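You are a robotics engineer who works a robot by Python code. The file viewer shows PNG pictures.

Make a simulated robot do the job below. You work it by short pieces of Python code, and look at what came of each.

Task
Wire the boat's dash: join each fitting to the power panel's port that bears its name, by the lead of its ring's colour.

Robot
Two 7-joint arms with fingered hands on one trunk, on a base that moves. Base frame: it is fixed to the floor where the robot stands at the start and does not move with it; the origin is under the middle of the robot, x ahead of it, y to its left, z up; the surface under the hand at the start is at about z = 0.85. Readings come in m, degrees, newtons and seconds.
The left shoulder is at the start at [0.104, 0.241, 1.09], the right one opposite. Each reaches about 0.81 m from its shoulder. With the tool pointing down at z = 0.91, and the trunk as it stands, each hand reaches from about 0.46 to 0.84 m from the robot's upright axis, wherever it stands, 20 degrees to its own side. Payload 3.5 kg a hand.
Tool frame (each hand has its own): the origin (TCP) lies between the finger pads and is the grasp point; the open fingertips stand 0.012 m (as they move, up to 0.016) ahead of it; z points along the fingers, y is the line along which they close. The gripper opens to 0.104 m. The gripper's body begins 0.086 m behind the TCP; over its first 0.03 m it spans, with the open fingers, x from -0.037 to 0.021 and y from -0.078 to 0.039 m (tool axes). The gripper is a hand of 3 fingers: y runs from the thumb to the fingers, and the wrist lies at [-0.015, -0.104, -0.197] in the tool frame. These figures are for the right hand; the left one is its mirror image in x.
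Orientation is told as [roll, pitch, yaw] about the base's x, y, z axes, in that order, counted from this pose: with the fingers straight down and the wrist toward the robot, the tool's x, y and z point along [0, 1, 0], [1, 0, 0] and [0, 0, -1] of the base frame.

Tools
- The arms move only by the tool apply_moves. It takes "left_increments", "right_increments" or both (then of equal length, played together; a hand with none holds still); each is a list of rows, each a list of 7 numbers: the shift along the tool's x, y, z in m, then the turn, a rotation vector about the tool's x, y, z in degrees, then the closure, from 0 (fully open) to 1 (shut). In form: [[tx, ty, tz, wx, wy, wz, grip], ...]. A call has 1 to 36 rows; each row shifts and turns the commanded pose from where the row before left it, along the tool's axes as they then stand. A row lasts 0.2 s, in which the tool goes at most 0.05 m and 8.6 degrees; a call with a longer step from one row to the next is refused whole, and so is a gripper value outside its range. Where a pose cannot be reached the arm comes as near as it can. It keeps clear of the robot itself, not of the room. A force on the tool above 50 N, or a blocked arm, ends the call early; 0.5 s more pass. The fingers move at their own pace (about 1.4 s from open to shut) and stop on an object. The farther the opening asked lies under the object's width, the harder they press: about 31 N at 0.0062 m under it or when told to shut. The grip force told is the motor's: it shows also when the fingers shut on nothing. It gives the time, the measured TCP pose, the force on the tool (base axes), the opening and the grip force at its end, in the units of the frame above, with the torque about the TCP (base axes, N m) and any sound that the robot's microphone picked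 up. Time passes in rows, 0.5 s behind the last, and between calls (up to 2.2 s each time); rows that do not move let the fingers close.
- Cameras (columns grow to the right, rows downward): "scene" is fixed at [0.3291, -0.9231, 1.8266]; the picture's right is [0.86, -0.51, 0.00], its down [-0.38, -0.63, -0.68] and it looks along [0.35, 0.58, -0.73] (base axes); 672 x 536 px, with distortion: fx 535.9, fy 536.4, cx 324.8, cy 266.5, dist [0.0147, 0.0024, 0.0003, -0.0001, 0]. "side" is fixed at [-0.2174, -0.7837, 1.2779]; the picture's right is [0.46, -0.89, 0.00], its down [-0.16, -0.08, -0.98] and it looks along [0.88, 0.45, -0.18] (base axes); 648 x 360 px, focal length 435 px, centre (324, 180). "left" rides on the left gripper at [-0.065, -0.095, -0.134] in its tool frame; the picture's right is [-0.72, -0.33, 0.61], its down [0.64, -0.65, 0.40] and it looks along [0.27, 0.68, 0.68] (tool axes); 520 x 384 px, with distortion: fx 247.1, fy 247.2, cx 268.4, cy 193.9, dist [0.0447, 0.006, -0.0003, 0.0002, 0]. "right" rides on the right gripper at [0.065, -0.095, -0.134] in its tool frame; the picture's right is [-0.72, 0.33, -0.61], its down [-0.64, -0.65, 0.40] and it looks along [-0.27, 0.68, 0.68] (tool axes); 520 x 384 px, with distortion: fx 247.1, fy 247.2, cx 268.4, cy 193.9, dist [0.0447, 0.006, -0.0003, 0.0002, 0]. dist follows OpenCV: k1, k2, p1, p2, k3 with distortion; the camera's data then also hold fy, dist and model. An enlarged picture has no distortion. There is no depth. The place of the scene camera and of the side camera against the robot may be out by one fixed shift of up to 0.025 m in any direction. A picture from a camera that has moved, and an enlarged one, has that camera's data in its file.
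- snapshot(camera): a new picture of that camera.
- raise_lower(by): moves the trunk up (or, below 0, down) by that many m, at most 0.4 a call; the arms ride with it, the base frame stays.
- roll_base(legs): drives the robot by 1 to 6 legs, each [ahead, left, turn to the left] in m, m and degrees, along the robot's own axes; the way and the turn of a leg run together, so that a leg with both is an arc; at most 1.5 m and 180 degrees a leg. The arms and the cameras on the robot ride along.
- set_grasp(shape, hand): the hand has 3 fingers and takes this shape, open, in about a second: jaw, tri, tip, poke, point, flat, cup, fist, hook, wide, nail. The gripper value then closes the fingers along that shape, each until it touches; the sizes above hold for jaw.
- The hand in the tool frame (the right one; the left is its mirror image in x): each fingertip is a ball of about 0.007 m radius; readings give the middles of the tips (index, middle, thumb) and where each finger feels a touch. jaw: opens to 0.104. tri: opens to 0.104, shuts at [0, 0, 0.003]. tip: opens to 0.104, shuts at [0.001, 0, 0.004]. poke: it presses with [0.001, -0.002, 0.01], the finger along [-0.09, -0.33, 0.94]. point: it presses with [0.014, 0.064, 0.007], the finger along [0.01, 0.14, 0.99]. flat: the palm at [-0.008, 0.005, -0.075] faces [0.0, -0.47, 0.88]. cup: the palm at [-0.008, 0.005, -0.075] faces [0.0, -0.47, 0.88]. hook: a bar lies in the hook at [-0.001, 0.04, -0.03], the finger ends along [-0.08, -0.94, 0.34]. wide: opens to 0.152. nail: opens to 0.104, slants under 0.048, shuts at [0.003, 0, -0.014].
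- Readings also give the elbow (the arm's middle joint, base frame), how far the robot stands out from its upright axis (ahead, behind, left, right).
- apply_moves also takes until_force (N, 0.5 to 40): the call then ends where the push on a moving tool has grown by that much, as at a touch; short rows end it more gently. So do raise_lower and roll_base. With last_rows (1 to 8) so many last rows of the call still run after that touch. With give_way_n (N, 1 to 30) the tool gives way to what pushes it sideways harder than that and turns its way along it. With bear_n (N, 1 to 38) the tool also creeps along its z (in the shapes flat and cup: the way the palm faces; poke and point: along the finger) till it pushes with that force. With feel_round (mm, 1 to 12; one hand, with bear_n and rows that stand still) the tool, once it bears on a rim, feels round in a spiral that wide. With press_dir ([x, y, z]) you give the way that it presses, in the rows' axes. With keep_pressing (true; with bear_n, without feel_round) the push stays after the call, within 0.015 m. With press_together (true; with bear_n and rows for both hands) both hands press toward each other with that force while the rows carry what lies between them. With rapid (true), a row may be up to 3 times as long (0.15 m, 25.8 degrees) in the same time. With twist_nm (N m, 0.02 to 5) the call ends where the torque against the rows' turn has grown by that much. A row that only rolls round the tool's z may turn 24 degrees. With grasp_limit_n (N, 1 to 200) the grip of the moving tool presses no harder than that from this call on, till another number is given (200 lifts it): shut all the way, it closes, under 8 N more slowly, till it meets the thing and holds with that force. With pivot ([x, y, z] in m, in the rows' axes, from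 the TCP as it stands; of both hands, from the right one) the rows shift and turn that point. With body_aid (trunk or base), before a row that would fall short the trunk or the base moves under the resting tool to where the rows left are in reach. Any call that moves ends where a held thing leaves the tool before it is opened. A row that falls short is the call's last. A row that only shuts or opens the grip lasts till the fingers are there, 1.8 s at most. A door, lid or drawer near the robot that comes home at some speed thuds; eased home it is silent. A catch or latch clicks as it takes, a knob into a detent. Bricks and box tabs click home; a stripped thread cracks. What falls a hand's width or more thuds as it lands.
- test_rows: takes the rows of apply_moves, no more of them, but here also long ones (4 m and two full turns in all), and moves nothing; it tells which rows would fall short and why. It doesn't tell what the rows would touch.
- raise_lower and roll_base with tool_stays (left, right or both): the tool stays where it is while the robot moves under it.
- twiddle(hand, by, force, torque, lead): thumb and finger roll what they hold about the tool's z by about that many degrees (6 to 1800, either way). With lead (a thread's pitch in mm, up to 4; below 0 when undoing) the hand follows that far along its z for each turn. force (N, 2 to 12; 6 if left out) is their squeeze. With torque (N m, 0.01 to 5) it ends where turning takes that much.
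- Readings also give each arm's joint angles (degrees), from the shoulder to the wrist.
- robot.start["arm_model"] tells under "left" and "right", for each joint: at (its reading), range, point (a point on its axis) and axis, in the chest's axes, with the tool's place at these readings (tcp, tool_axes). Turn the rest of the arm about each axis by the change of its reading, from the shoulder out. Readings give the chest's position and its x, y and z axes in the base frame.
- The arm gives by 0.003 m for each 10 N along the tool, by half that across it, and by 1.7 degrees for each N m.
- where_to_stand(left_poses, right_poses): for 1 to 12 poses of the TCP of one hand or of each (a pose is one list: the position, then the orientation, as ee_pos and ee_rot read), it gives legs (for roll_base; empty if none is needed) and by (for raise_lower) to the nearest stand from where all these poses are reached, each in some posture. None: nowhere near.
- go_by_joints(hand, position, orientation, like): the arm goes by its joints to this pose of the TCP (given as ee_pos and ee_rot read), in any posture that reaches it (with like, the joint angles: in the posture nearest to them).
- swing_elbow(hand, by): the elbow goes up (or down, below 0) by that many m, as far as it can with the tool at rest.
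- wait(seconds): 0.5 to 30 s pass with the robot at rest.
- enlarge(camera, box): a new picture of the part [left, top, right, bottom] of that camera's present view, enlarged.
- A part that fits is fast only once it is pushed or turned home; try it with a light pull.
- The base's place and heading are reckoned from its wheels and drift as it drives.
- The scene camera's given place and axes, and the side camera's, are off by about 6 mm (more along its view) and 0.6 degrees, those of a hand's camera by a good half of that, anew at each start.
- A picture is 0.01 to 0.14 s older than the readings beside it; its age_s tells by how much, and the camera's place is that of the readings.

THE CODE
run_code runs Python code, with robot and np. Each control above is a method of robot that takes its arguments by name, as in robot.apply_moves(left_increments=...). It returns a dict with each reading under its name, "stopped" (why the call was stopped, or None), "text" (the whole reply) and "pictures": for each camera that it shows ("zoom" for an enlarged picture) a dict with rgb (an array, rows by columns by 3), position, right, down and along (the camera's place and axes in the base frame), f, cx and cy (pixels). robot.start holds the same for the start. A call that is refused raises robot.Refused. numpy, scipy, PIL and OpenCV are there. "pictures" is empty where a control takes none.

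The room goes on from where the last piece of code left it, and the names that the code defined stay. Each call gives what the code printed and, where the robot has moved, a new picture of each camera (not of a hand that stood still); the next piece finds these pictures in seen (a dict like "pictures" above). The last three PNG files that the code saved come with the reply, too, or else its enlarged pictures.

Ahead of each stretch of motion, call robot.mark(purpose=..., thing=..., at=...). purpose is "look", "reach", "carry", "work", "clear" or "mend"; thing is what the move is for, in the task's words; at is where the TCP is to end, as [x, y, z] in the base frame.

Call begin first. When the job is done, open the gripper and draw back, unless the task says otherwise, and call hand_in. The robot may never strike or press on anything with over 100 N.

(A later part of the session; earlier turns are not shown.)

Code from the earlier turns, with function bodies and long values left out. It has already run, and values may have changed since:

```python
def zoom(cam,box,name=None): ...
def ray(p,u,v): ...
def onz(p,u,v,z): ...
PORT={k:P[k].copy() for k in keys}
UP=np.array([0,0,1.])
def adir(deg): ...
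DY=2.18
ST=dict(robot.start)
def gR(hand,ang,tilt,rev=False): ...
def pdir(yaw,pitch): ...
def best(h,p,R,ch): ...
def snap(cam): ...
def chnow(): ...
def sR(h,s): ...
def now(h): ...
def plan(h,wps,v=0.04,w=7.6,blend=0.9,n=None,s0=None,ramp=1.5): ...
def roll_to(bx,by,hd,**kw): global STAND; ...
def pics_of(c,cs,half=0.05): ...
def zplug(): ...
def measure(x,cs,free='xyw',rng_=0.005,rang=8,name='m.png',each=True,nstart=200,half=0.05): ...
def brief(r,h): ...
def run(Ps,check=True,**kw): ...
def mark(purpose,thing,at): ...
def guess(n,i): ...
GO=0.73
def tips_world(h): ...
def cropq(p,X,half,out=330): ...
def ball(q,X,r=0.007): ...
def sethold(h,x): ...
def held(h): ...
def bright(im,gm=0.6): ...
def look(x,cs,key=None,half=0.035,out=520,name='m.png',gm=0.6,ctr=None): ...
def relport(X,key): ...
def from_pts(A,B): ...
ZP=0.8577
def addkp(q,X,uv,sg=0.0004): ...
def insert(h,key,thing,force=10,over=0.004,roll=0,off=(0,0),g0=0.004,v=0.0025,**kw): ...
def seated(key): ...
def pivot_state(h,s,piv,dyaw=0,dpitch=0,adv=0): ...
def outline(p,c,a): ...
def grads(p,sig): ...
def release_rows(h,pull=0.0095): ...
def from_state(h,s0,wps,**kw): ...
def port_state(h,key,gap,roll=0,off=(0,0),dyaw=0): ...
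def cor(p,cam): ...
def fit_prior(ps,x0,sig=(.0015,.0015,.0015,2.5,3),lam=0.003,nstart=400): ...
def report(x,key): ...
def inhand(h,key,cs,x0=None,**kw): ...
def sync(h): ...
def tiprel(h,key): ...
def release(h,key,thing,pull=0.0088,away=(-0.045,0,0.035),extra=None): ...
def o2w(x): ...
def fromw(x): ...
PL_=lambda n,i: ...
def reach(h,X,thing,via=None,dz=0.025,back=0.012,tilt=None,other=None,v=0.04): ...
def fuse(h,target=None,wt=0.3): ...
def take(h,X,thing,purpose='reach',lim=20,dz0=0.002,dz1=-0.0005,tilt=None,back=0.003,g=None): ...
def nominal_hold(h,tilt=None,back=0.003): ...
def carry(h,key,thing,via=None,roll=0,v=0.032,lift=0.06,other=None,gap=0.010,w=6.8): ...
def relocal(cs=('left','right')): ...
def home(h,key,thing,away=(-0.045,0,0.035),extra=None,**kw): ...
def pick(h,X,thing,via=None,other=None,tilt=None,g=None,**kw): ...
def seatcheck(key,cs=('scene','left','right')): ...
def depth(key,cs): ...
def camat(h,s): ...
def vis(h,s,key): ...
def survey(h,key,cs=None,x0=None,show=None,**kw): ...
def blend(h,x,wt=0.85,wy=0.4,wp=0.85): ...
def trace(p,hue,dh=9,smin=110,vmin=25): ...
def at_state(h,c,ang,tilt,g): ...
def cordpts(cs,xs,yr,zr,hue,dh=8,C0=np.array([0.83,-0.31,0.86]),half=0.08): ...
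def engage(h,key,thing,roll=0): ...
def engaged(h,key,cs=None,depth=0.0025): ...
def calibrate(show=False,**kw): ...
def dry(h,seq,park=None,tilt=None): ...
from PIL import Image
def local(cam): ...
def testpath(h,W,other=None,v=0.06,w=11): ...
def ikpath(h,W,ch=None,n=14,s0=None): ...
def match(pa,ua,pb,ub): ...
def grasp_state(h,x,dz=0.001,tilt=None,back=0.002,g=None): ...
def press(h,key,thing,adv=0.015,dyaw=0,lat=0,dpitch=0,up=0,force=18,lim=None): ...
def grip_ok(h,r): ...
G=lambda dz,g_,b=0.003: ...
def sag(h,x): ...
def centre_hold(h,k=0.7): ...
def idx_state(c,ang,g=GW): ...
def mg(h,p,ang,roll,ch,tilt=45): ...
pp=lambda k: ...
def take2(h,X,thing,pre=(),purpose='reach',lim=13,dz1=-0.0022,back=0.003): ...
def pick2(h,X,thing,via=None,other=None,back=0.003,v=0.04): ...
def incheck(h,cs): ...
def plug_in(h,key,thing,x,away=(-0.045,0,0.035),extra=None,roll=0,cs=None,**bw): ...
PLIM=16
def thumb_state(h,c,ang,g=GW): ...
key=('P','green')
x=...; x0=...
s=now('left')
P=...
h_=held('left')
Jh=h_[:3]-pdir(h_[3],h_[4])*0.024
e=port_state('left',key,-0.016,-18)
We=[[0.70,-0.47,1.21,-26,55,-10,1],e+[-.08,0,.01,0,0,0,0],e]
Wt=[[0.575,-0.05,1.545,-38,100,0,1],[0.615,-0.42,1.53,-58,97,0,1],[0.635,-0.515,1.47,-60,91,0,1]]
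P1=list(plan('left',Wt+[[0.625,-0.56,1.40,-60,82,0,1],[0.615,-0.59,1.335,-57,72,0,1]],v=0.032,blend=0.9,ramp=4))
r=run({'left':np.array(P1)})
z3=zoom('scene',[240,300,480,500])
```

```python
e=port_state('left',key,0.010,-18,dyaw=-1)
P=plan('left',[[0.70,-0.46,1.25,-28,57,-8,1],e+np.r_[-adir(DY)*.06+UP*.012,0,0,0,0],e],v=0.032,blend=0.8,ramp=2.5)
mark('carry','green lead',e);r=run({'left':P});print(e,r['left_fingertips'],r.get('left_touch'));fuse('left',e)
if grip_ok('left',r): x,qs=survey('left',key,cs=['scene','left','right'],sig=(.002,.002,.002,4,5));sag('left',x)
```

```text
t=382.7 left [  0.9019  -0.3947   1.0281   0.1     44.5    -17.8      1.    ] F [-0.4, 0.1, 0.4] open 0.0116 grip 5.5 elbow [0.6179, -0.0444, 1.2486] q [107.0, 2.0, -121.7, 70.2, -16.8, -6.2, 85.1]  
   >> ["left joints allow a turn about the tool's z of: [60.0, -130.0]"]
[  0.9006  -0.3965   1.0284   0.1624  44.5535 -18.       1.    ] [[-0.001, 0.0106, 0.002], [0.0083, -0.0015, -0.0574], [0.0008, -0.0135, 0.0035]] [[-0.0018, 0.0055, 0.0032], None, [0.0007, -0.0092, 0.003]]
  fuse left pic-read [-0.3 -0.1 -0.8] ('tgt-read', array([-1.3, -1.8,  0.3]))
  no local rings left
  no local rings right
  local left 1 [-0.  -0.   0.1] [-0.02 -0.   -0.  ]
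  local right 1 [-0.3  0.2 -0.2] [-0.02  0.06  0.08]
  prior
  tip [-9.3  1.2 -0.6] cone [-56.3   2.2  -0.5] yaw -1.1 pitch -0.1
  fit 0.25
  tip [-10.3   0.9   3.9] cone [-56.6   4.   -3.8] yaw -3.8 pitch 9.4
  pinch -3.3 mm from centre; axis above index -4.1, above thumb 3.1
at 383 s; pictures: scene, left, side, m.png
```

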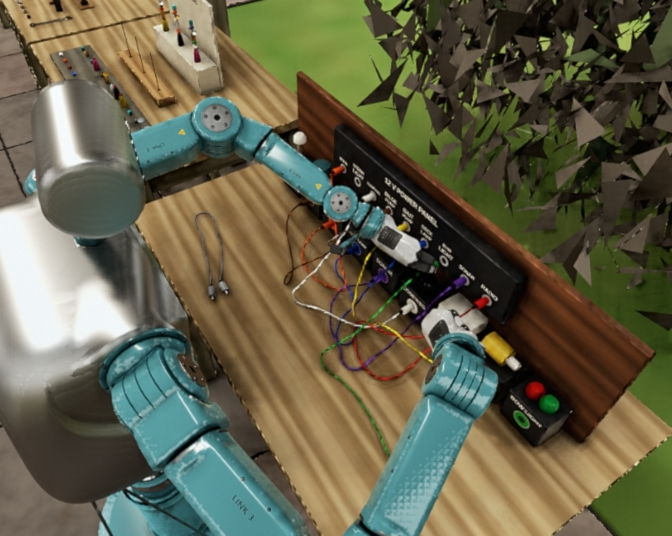

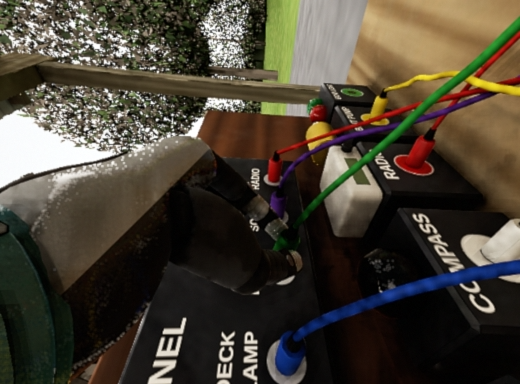

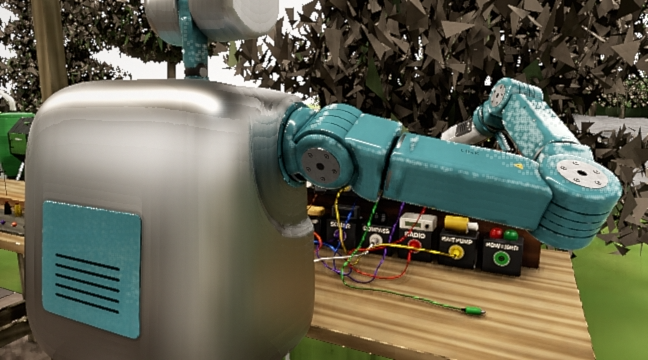

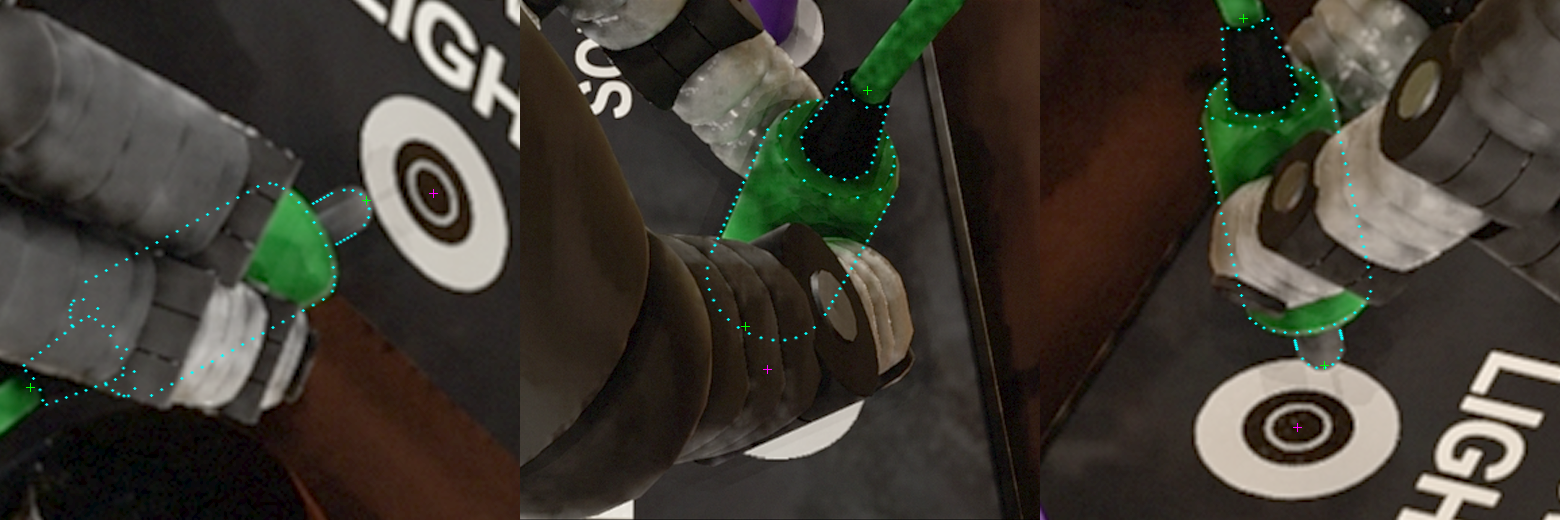

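```python
def press(h,key,thing,adv=0.015,dyaw=0,lat=0,dpitch=0,up=0,force=18,lim=None):
    s=now(h);m=pivot_state(h,s,PORT[key],dyaw=dyaw*.8,dpitch=dpitch*.9,adv=adv*.4);e=pivot_state(h,s,PORT[key],dyaw=dyaw,dpitch=dpitch,adv=adv)
    L=np.cross(UP,adir(DY))*lat+UP*up;m[:3]+=L*.7;e[:3]+=L
    P=plan(h,[m,e],v=0.0025,w=1.5,blend=0.3,ramp=1)
    if ST[h+'_grip_force']<10: P=np.vstack([s+np.r_[adir(DY)*0.0006,0,0,0,0],P])
    mark('work',thing,s+np.r_[adir(DY)*.006,0,0,0,0]);r=run({h:P},until_force=force,grasp_limit_n=PLIM if lim is None else lim);print(r[h+'_torque'],r[h+'_fingertips'],r.get(h+'_touch'));return r
fuse('left');x,qs=survey('left',key,cs=['scene','left','right'],x0=x,sig=(.001,.001,.001,3,3))
ok=plug_in('left',key,'green lead',x,away=(-0.07,0.03,0.08),roll=-18,cs=['scene','left','right'],wt=1,wy=0.7,wp=1);print(ok)
if ok: relocal();depth(key,['scene','left','right']);seatcheck(key)
```

```text
fuse left pic-read [-0.   0.4 -0.5] 
  local left 1 [-0.  -0.   0.1] [-0.02 -0.   -0.  ]
  local right 1 [-0.3  0.2 -0.2] [-0.02  0.06  0.08]
  prior
  tip [-10.3   0.9   3.9] cone [-56.6   4.   -3.8] yaw -3.8 pitch 9.4
  fit 0.25
  tip [-10.4   0.7   3.9] cone [-56.6   4.1  -3.8] yaw -4.1 pitch 9.5
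  tip [-10.4   0.7   3.9] cone [-56.7   3.4  -3.8] yaw -3.3 pitch 9.5
t=385.8 left [  0.9129  -0.3962   1.0289   5.3     34.5    -17.5      1.    ] F [-1.9, -0.5, -0.4] open 0.0103 grip 7.5 elbow [0.6134, -0.0684, 1.2598] q [109.1, -3.1, -125.9, 59.5, -8.7, 5.1, 91.1]  
   >> ["left joints allow a turn about the tool's z of: [30.0, -120.0]"]
tip rel. port [1.1 0.3 0.6] [[-0.001, 0.0114, 0.0039], [0.0083, -0.0015, -0.0574], [0.0008, -0.0135, 0.0035]] [-0.01, 0.02, -0.02]
  local left 1 [ 0.  -0.1  0.3] [-0.06 -0.02 -0.01]
  no local rings right
  prior
  tip [ 2.6 -0.1  0. ] cone [-44.4  -0.1   0. ] yaw 0.0 pitch 0.0
  fit 0.26
  tip [1.  0.1 0.3] cone [-46.    0.5   1.2] yaw -0.4 pitch -1.1
t=387.9 left [  0.9244  -0.3969   1.0291   3.5     34.9    -17.7      1.    ] F [-10.9, -0.4, -0.1] open 0.0107 grip 16.1 elbow [0.6169, -0.0686, 1.2365] q [104.7, -2.8, -119.5, 53.6, -23.4, 10.4, 98.0]  
   >> ["left joints allow a turn about the tool's z of: [20.0, -110.0]", 'heard: snap']
[0.01, 0.01, -0.01] [[-0.0007, 0.0105, 0.0027], [0.0083, -0.0015, -0.0574], [-0.0013, -0.0139, 0.0031]] [[-0.0013, 0.0062, 0.0031], None, [-0.0016, -0.0089, 0.0029]]
t=390.8 left [  0.8514  -0.3681   1.1097   3.9     35.4    -17.8      0.73  ] F [0.1, -0.6, 0.6] open 0.0302 grip 0.1 elbow [0.5837, -0.0234, 1.358] q [128.7, 5.6, -130.2, 86.6, -20.8, -3.1, 112.9]  
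   >> ["left joints allow a turn about the tool's z of: [80.0, -160.0]"]
  fuse left pic-read [0.  0.2 0. ] 
True
  local left 1 [ 0.  0. -0.] [ 0.   -0.    0.01]
  no local rings right
('P', 'green') ['scene', 'left', 'right'] 0.48  tip [9.6 0.  0.5] cone [-37.4   0.3   0.2] yaw -0.4 pitch 0.3
at 391 s; pictures: scene, left, side, m.png, seat.png
```

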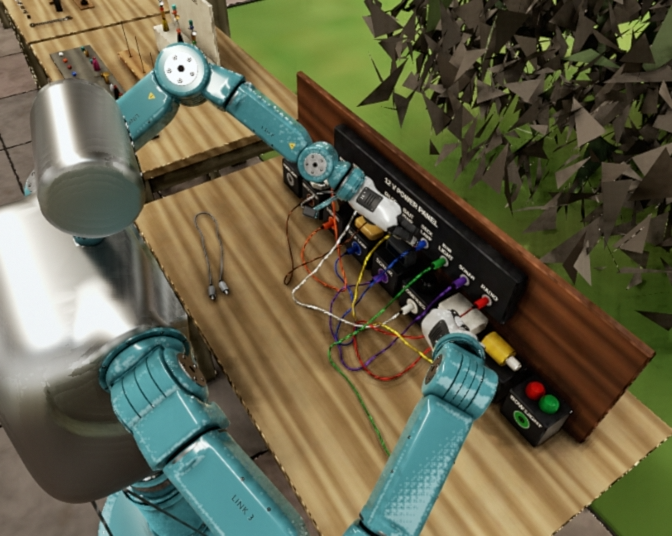

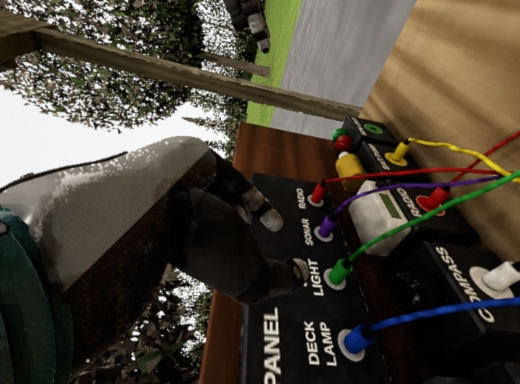

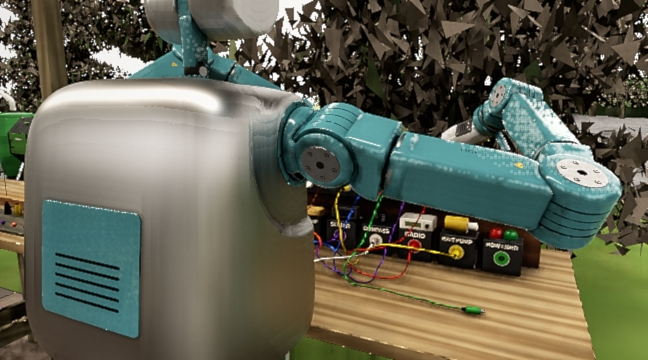

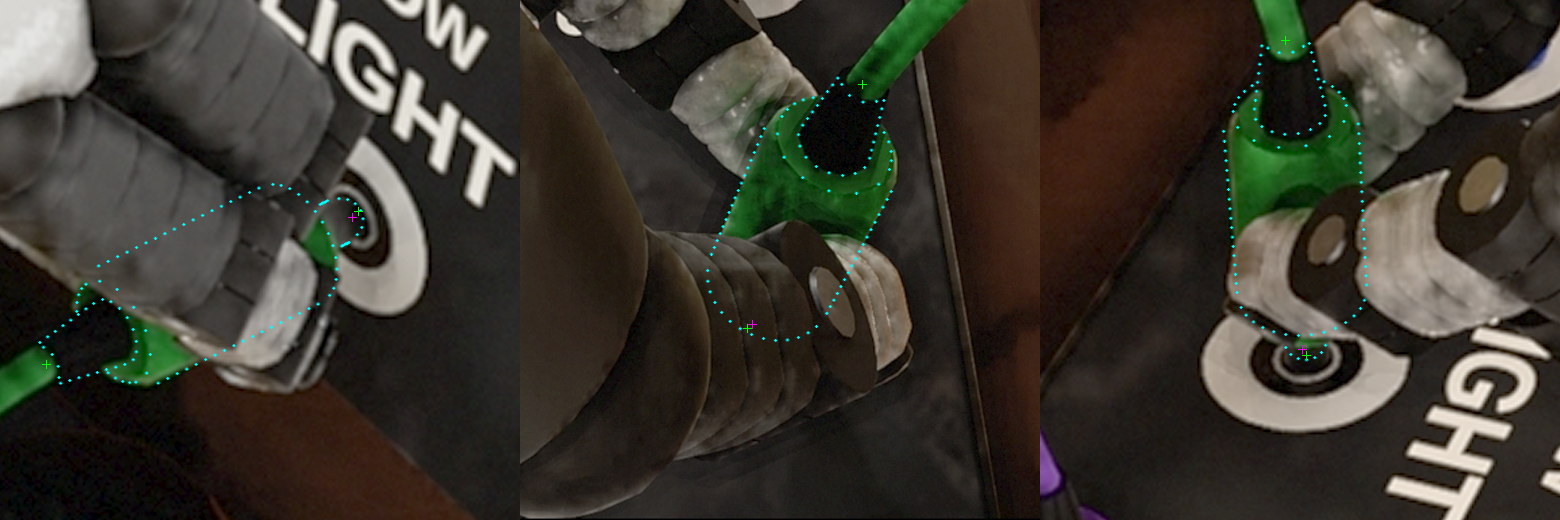

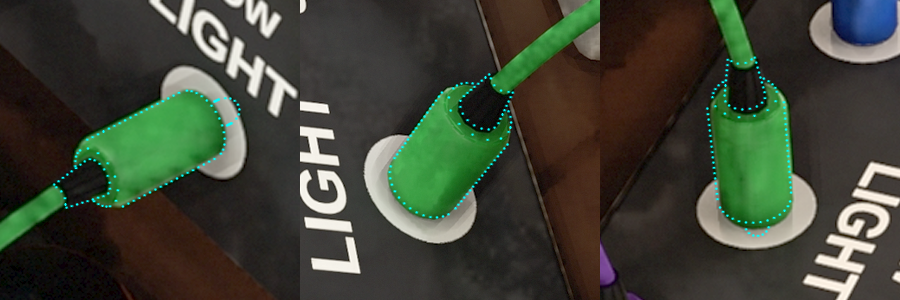

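```python
b=snap('side');c=onz(b,472,310,ZP);print(c)
G0=measure(np.r_[c,-72,0],['side'],half=.035,rng_=.01,rang=20,nstart=600,name='a.png')
key=('F','green');print(vis('left',now('left'),key))
nominal_hold('right',45);g=grasp_state('right',G0,tilt=45);e=port_state('right',key,-0.016,0)
Wr=[[0.70,-0.65,1.02,-35,47,2,GO],g+[-.008,.02,.055,0,0,0,0],g]
Wc=[g+[0,0,.04,0,0,0,0],[0.73,-0.72,0.92,-30,45,0,1],e+[-.075,0,.012,0,0,0,0],e]
print(testpath('right',Wr+Wc));ikpath('right',Wr+Wc,n=14)
```

```text
[ 0.6596 -0.6756  0.8577]
  all ['side'] [  0.6593  -0.6786   0.8577 -78.8722   0.    ] 0.51
120
right hand would fall short: row 5, 6, 7, 8 (row 5: joint 4 at its end (1 is at the shoulder); short by 0.018 m and 7.0 degrees; another posture of the arm reaches the last pose; with body_aid the robot looks for a place from which the rows are in reach)
right 
margin -99
at 391 s; pictures: scene, side, a.png
```

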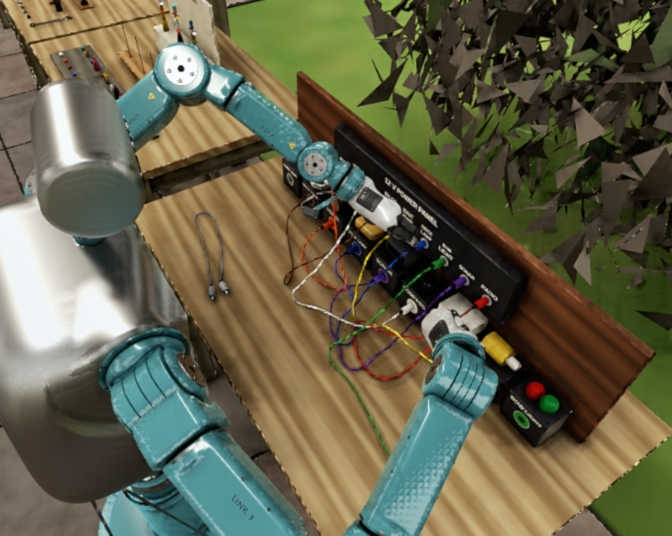

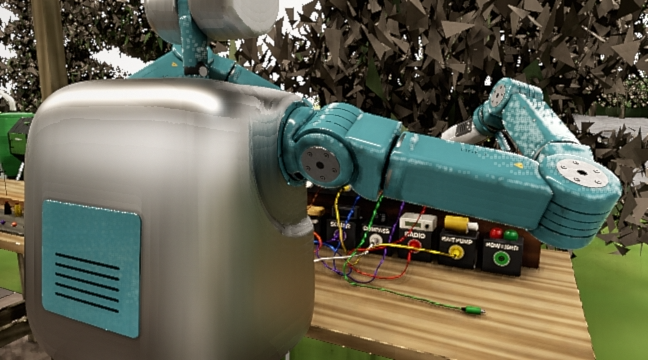

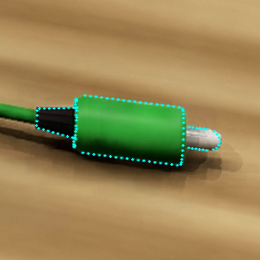

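```python
ch=chnow()
for a in(-79,-60,-45,-30,-15): print(a,best('right',G0[:3],gR('right',a,45),ch))
J=np.r_[G0[:2]-0.024*adir(G0[3])[:2],0.8610];print(J)
arc=[thumb_state('right',J+r_*adir(a),-22) for r_,a in((0.036,-118),(0.033,-103),(0.033,-87),(0.033,-71),(0.033,-57),(0.033,-45))]
Xe=np.r_[J[:2]+0.025*adir(-20)[:2],ZP,-20,0];gpre=grasp_state('right',Xe,dz=0.028,back=0.012,tilt=45)
W1_=[[0.70,-0.66,1.0,-12,47,2,0.63],arc[0]+[0,0,.05,1,0,0,0],arc[0]]
print(testpath('right',W1_+arc[1:]+[gpre]));ikpath('right',W1_+arc[1:]+[gpre],n=8)
```

```text
-79  12 q[  86   68 -130  132   -2  -88   69] el[ 0.47 -0.79  1.17] cl0.38
-60  10 q[  88   81 -135  133  -18  -66   58] el[ 0.41 -0.81  1.18] cl0.40
-45  13 q[-42  94  -7 131 -30 -46  57] el[ 0.38 -0.82  1.2 ] cl0.43
-30  18 q[-47 119 -19 125 -58 -50  94] el[ 0.47 -0.79  1.27] cl0.47
-15  26 q[-37 113 -25 118 -87 -37 108] el[ 0.44 -0.8   1.27] cl0.51
[ 0.6546 -0.655   0.861 ]
every row is in reach
right 
margin 12.6334273023336
[ 0.76 -0.63  1.11 -2.92 49.85  0.69] [  9.  73.  17. 117. 100. -57. -81.]
[ 0.74 -0.64  1.06 -6.81 48.63  1.25] [ -4.  61.  29. 123.  91. -61. -80.]
[  0.71  -0.66   1.02 -10.7   47.41   1.81] [-11.  49.  35. 126.  85. -65. -83.]
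[  0.68  -0.66   0.97 -15.26  46.28   2.36] [-18.  38.  37. 129.  78. -65. -86.]
[  0.65  -0.66   0.92 -20.15  45.19   2.91] [-25.  30.  37. 131.  73. -60. -89.]
[  0.65  -0.66   0.87 -21.91  45.     3.  ] [-27.  25.  32. 126.  71. -54. -97.]
[  0.68  -0.65   0.87 -21.68  45.     3.  ] [-20.  29.  26. 122.  67. -53. -92.]
[  0.66  -0.66   0.89 -20.    45.     3.  ] [-26.  33.  30. 126.  73. -52. -91.]
at 391 s; pictures: scene, side
```

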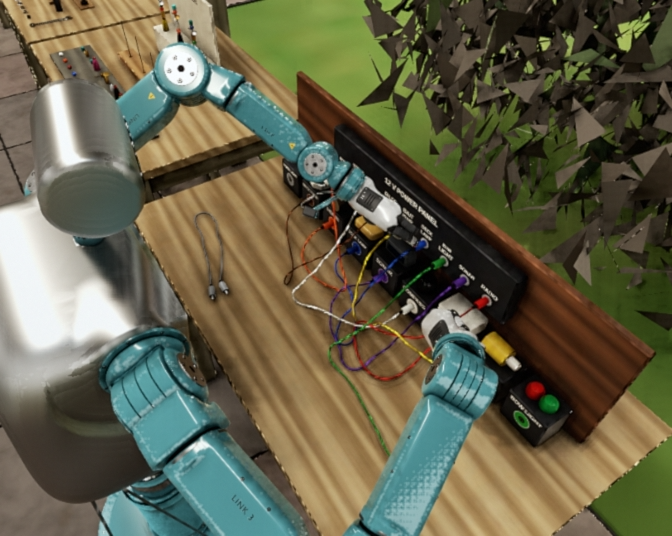

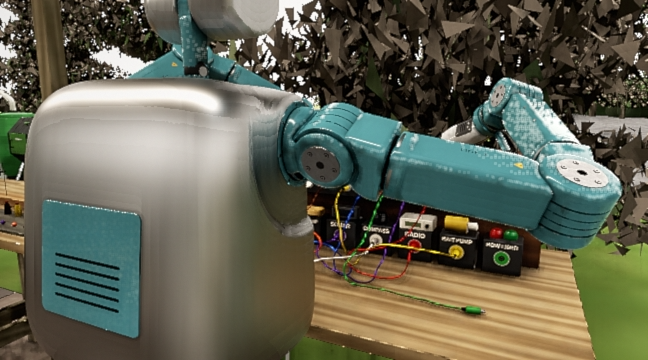

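```python
arc=[thumb_state('right',J+r_*adir(a),-16) for r_,a in((0.037,-119),(0.033,-103),(0.033,-87),(0.033,-71),(0.033,-57),(0.033,-45))]
Xe=np.r_[J[:2]+0.025*adir(-14)[:2],ZP,-14,0];gpre=grasp_state('right',Xe,dz=0.028,back=0.012,tilt=45)
P1=list(plan('right',[[0.70,-0.66,1.0,-9,47,2,0.63],arc[0]+[0,0,.045,1,0,0,0],arc[0]],v=0.036,blend=0.8,ramp=2))
P2=from_state('right',P1[-1],arc[1:],v=0.009,blend=0.3,ramp=1.5)
P3=from_state('right',P2[-1],[arc[-1]+[-.003,-.004,.016,0,0,0,0],gpre],v=0.018,blend=0.5,ramp=1.5)
P=np.array(P1+P2+P3);print(len(P1),len(P2),len(P3))
mark('reach','green lead',grasp_state('right',Xe,tilt=45));r=run({'right':P});fuse('right',gpre)
G0=measure(Xe,['scene','right','side'],half=.035,rng_=.008,rang=22,nstart=500,name='a.png')
```

```text
11 6 3
t=395.2 right [  0.6661  -0.6563   0.8914 -13.9     45.       3.1      0.73  ] F [0.2, -0.4, 0.7] open 0.0279 grip 0.1 elbow [0.2373, -0.7118, 0.9992] q [-24.7, 35.5, 30.7, 122.4, 80.9, -54.9, -99.1]  
   >> ["right joints allow a turn about the tool's z of: [70.0, -210.0]"]
  fuse right pic-read [-0.5 -0.2 -2.2] ('tgt-read', array([-1. ,  0.4, -2.9]))
   scene [ 0.6843 -0.6636  0.8577 16.2019  0.    ] 0.15
   right [  0.6853  -0.6606   0.8577 -37.9727   0.    ] 0.15
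   side [  0.684   -0.6551   0.8577 -31.1816   0.    ] 0.18
  all ['scene', 'right', 'side'] [  0.6879  -0.6624   0.8577 -23.8963   0.    ] 0.12
at 395 s; pictures: scene, right, side, a.png
```

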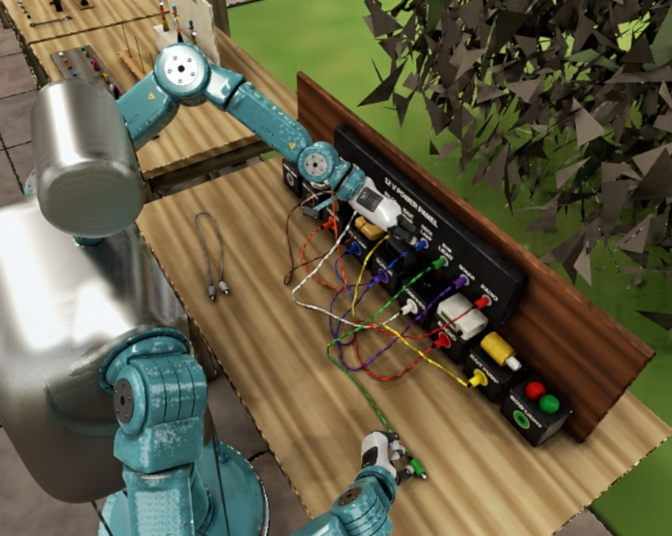

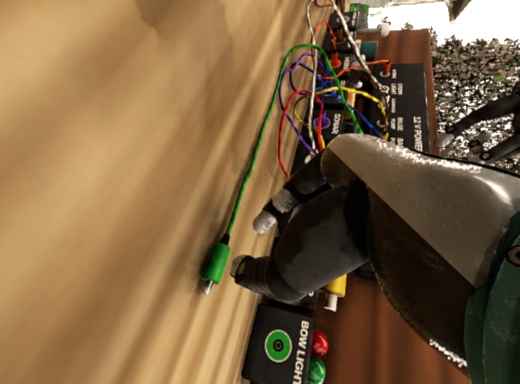

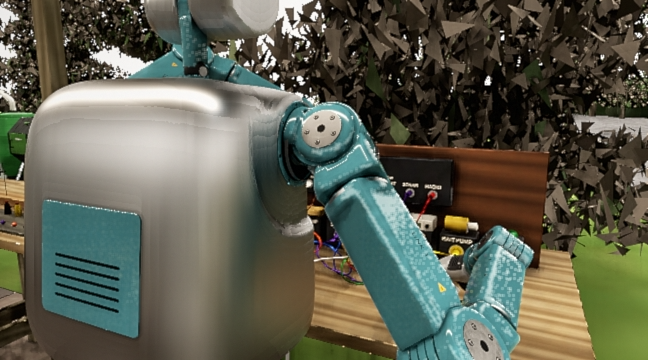

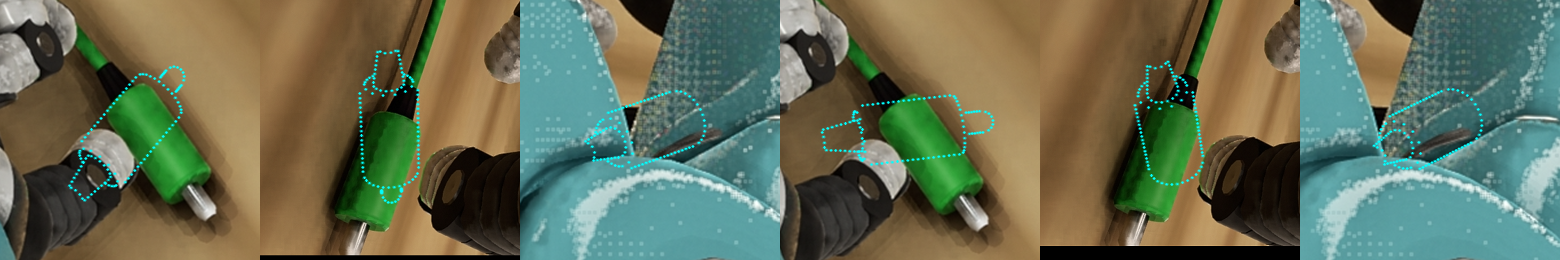

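```python
b=snap('scene');G0=measure(np.r_[onz(b,417,467,ZP),-86,0],['scene','right'],half=.035,rng_=.006,rang=15,nstart=300,name='a.png')
ch=chnow();print(best('right',G0[:3],gR('right',G0[3],45),ch))
nominal_hold('right',45);g=grasp_state('right',G0,tilt=45,dz=-0.002);e=port_state('right',key,-0.016,0)
for off in([0.0,0.0],[0.02,-0.01],[0.03,-0.03]):
    Wr=[np.r_[g[:2]+off,0.893,-40,45,3,GO],np.r_[g[:2]+off,0.893,-65,45,3,GO],g+[0,0.006,.027,0,0,0,0],g]
    Wc=[g+[0.004,-0.004,.03,0,0,0,0],[0.735,-0.705,0.905,-50,45,2,1],e+[-.075,0,.012,-8,0,0,0],e]
    print(testpath('right',Wr+Wc,v=0.04,w=8))
ikpath('right',Wr+Wc,n=14)
```

```text
scene [  0.6885  -0.6702   0.8577 -90.2742   0.    ] 0.52
   right [  0.6881  -0.6708   0.8577 -89.9835   0.    ] 0.51
  all ['scene', 'right'] [  0.6885  -0.6707   0.8577 -89.9721   0.    ] 0.49
 20 q[  87   59 -125  124   13  -94   74] el[ 0.51 -0.76  1.17] cl0.40
every row is in reach
right 
every row is in reach
right 
every row is in reach
right 
margin 14.340005422120148
[  0.69  -0.67   0.89 -23.65  45.     3.03] [-44.  64.  24. 123.  65. -18. -62.]
[  0.71  -0.69   0.89 -37.47  45.     3.01] [-30.  63.  15. 123.  31. -27. -24.]
[  0.72  -0.7    0.89 -51.29  45.     3.  ] [-21.  64.   3. 126.   8. -42.   4.]
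[  0.72  -0.7    0.89 -65.11  45.     3.  ] [ -6.  64. -13. 128.  -1. -61.  18.]
[  0.7   -0.68   0.89 -78.93  45.     3.  ] [  0.  47. -16. 129. -12. -81.  14.]
[  0.69  -0.66   0.87 -89.97  45.     3.  ] [  5.  40. -23. 126. -21. -92.  19.]
[  0.7   -0.68   0.89 -83.93  45.     2.85] [  1.  38. -13. 129. -16. -85.   8.]
[  0.71  -0.69   0.9  -70.12  45.     2.5 ] [ -6.  33.   2. 129.  -4. -69. -13.]
[  0.73  -0.7    0.9  -56.3   45.     2.16] [ -8.  33.  13. 126.  17. -58. -35.]
[  0.75  -0.71   0.91 -42.5   45.     1.66] [ -5.  33.  20. 119.  40. -56. -60.]
[  0.77  -0.71   0.91 -28.69  45.     1.04] [  1.  35.  21. 109.  59. -59. -82.]
[  0.8   -0.71   0.91 -14.89  45.     0.41] [  10.   40.   17.   96.   75.  -65. -101.]
[ 0.84 -0.71  0.9  -3.2  45.   -0.  ] [  25.   49.   -2.   76.   93.  -64. -118.]
[ 0.89 -0.71  0.9   2.16 45.   -0.  ] [  47.   47.  -21.   52.  102.  -67. -133.]
at 395 s; pictures: scene, side, a.png
```

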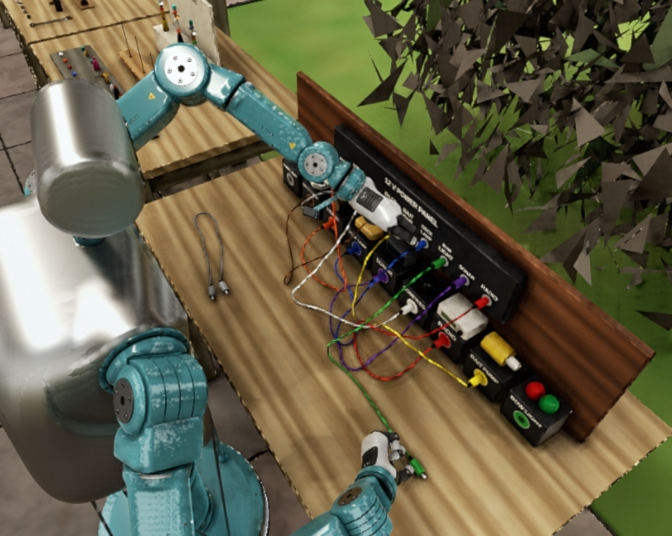

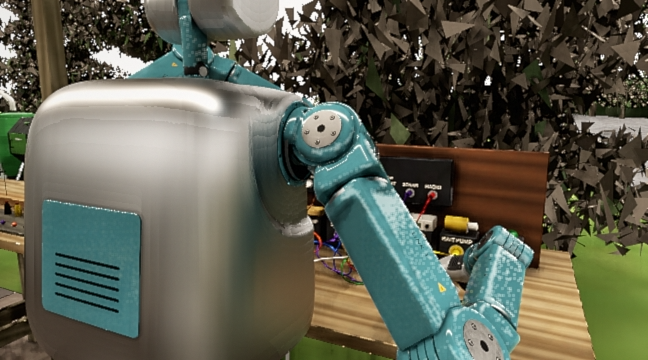

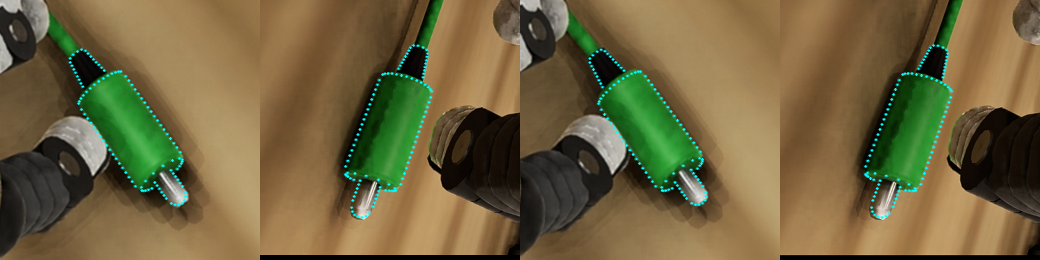

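```python
gpre=grasp_state('right',G0,dz=0.025,back=0.008,tilt=45)
P=plan('right',[np.r_[g[:2]+[0.008,-0.003],0.893,-50,45,3,GO],gpre],v=0.02,w=7.8,blend=0.8,ramp=2)
mark('reach','green lead',g);r=run({'right':P});fuse('right',gpre)
Xn=measure(G0,['scene','right'],half=.035,rng_=.004,rang=8,nstart=150,name='a.png')
assert np.linalg.norm(Xn[:2]-G0[:2])<0.004
r=take2('right',0.5*(G0+Xn),'green lead')
x0,x=incheck('right',['scene','right'])
```

```text
t=398.0 right [  0.69    -0.6603   0.8864 -89.8     45.       2.9      0.73  ] F [0.4, 0.3, -0.2] open 0.0277 grip 0.1 elbow [0.3248, -0.5401, 0.9118] q [-0.3, 3.0, 2.3, 128.8, -33.3, -76.0, -19.1]  
   >> ["right joints allow a turn about the tool's z of: [10.0, -250.0]"]
  fuse right pic-read [-2.   0.  -1.1] ('tgt-read', array([ 0.1,  0.3, -0.9]))
   scene [  0.6887  -0.6703   0.8577 -90.0695   0.    ] 0.49
   right [  0.6875  -0.6705   0.8577 -89.9087   0.    ] 0.59
  all ['scene', 'right'] [  0.688   -0.6706   0.8577 -88.5946   0.    ] 0.44
t=400.1 right [  0.6919  -0.6653   0.8593 -89.2     45.2      3.1      1.    ] F [-1.5, 0.0, 5.6] open 0.0171 grip 13.5 elbow [0.3163, -0.5901, 0.9154] q [-2.5, 13.3, -2.9, 124.9, -31.3, -75.9, -6.9]  
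   >> ["right joints allow a turn about the tool's z of: [40.0, -250.0]"]
   target [  0.6898  -0.665    0.8583 -89.2834  45.       3.       1.    ] [[0.0008, 0.0111, 0.0034], [-0.0073, -0.0031, -0.0561], [-0.0028, -0.0134, 0.0018]] [[0.0018, 0.009, 0.0058], None, [-0.0011, -0.0079, 0.0032]]
  fuse right pic-read [-1.4  0.8 -0.5] 
[  0.6907  -0.6706   0.8558 -89.2284   0.2489] [  0.691   -0.6698   0.8569 -89.3981  -0.4311] 0.36
  pinch -2.3 mm from centre; axis above index 0.3, above thumb -2.1
at 400 s; pictures: scene, right, side, a.png, m.png
```

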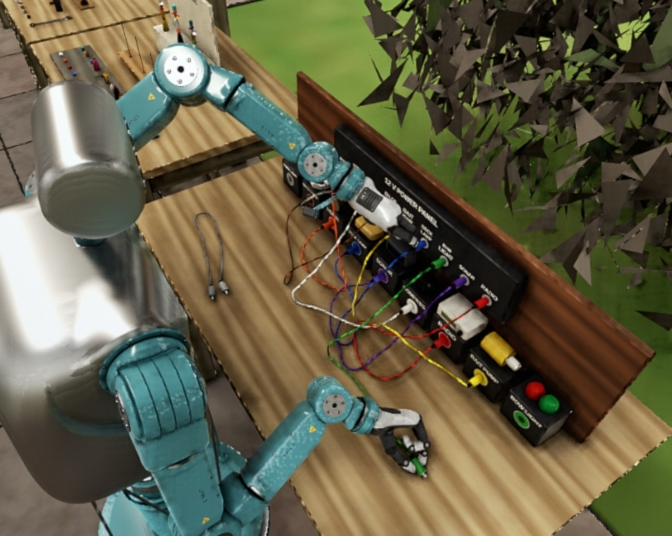

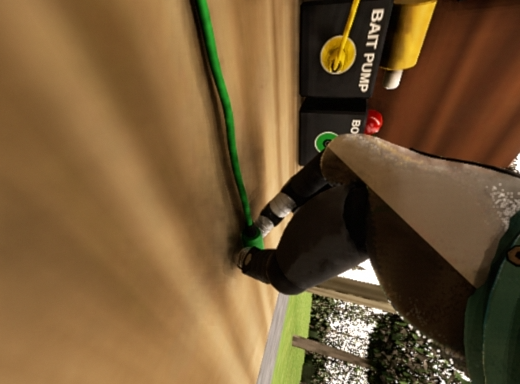

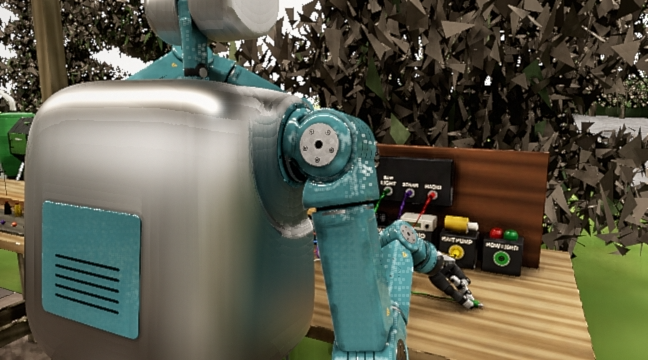

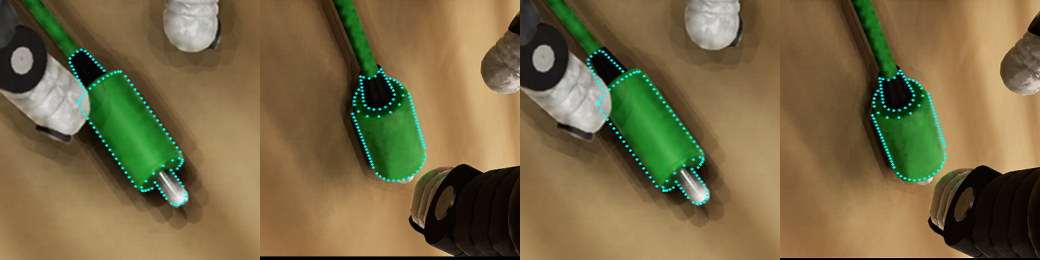

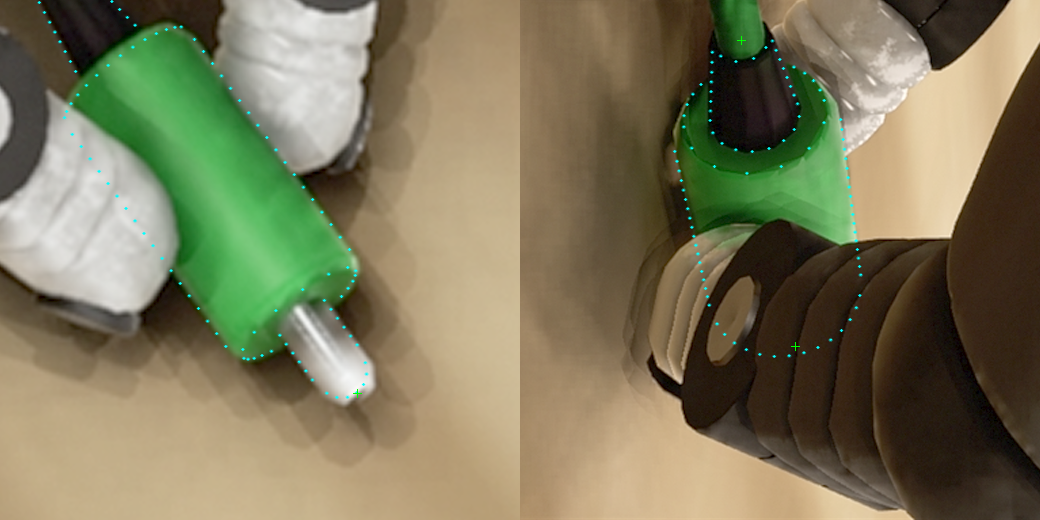

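```python
sethold('right',0.5*(x+x0));s=now('right');e=port_state('right',key,0.009,0,dyaw=1)
P=plan('right',[s+[0.004,-0.004,.03,2,0,0,0],[0.735,-0.70,0.915,-48,45,2,1],e+np.r_[-adir(DY)*.05+UP*.01,-8,0,0,0],e],v=0.028,w=7.2,blend=0.8,ramp=2.5)
mark('carry','green lead',e);r=run({'right':P});print(e,r['right_fingertips'],r.get('right_touch'));fuse('right',e)
if grip_ok('right',r): x,qs=survey('right',key,cs=['scene','left','right']);sag('right',x)
```

```text
t=403.8 right [ 0.8631 -0.7075  0.8927  3.1    45.1     0.4     1.    ] F [-0.2, -0.2, -0.4] open 0.0127 grip 5.7 elbow [0.4703, -0.7463, 1.0619] q [39.6, 50.8, -18.0, 59.7, 104.2, -66.1, -131.5]  
   >> ["right joints allow a turn about the tool's z of: [360.0, -190.0]"]
[ 0.864  -0.7077  0.8949  3.2681 45.3349  0.0026  1.    ] [[0.0007, 0.0124, 0.0041], [-0.008, -0.0015, -0.0592], [-0.0028, -0.0134, 0.0018]] [[0.0019, 0.0068, 0.0041], None, [-0.001, -0.0082, 0.0048]]
  fuse right pic-read [ 0.4  0.5 -0.1] ('tgt-read', array([ 0.9, -0.2,  2.2]))
  local left 1 [-0.  0. -0.] [ 0.  0. -0.]
  no local rings right
  prior
  tip [-9.5  0.3 -1.6] cone [-56.5  -0.4  -1.5] yaw 0.9 pitch -0.1
  fit 0.26
  tip [-9.2 -0.8 -1.2] cone [-56.1  -0.2  -4.5] yaw -0.8 pitch 4.0
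  pinch -2.6 mm from centre; axis above index -0.7, above thumb -4.7
at 404 s; pictures: scene, right, side, m.png
```

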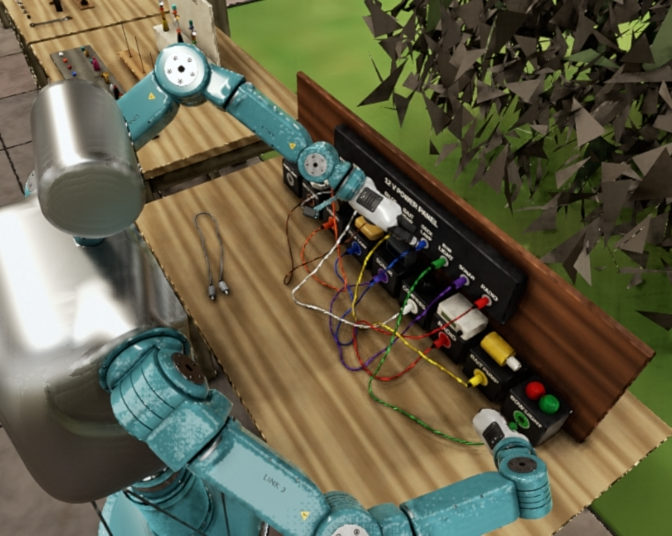

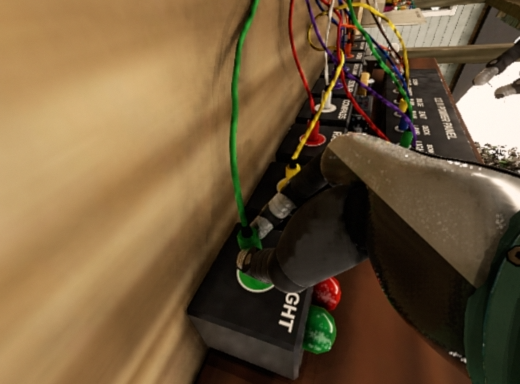

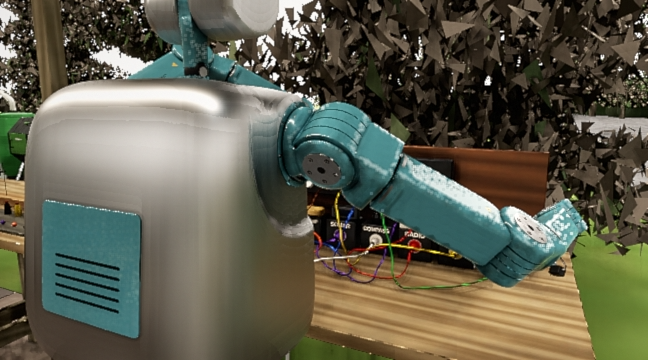

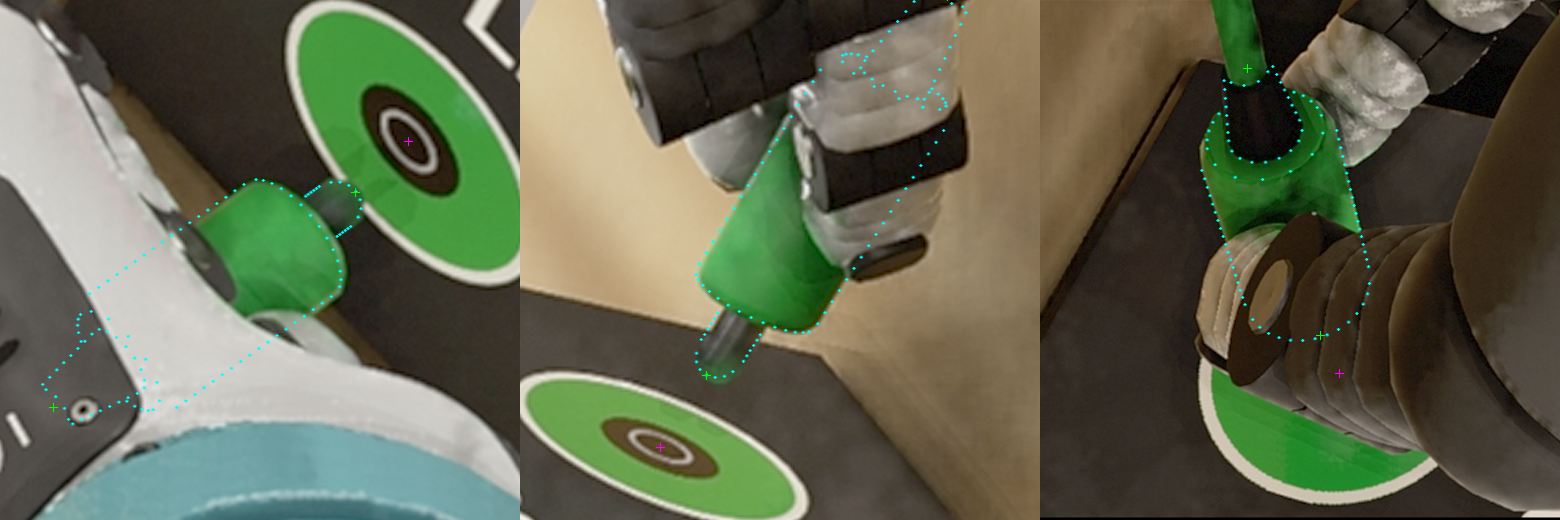

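```python
PLIM=14
fuse('right');x,qs=survey('right',key,cs=['scene','left','right'],x0=x,sig=(.001,.001,.001,3,3))
ok=plug_in('right',key,'green lead',x,away=(-0.06,0.0,0.09),roll=0,cs=['scene','left','right'],wt=0.9,wy=0.5,wp=0.9);print(ok)
if ok: relocal();depth(key,['scene','left','right']);seatcheck(key)
```

```text
fuse right pic-read [-0.   0.3 -0.7] 
  local left 1 [-0.  0. -0.] [ 0.  0. -0.]
  no local rings right
  prior
  tip [-9.2 -0.8 -1.2] cone [-56.1  -0.2  -4.5] yaw -0.8 pitch 4.0
  fit 0.26
  tip [-9.1 -0.9 -1.2] cone [-55.9   0.1  -4.6] yaw -1.2 pitch 4.1
  tip [-9.1 -0.8 -1.3] cone [-56.   -0.6  -4.4] yaw -0.2 pitch 3.7
t=405.9 right [ 0.8743 -0.7083  0.8967  3.6    41.7     0.      1.    ] F [-0.7, 0.5, 0.3] open 0.0 grip 0.8 elbow [0.495, -0.7366, 1.0696] q [47.1, 48.6, -21.6, 52.9, 101.0, -70.5, -130.2] STOP stopped in row 8 (right hand): the held thing left the tool; the commanded pose is now the measured one
   >> ["right joints allow a turn about the tool's z of: [80.0, -90.0]", 'stopped in row 8 (right hand): the held thing left the tool; the commanded pose is now the measured one']
tip rel. port [ 1.5 -2.   0.7] [[0.0011, 0.0089, 0.0038], [-0.0086, -0.0025, -0.0475], [0.0004, -0.0068, 0.0028]] [0.02, 0.03, 0.01]
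LOST
False
at 406 s; pictures: scene, right, side, m.png
```

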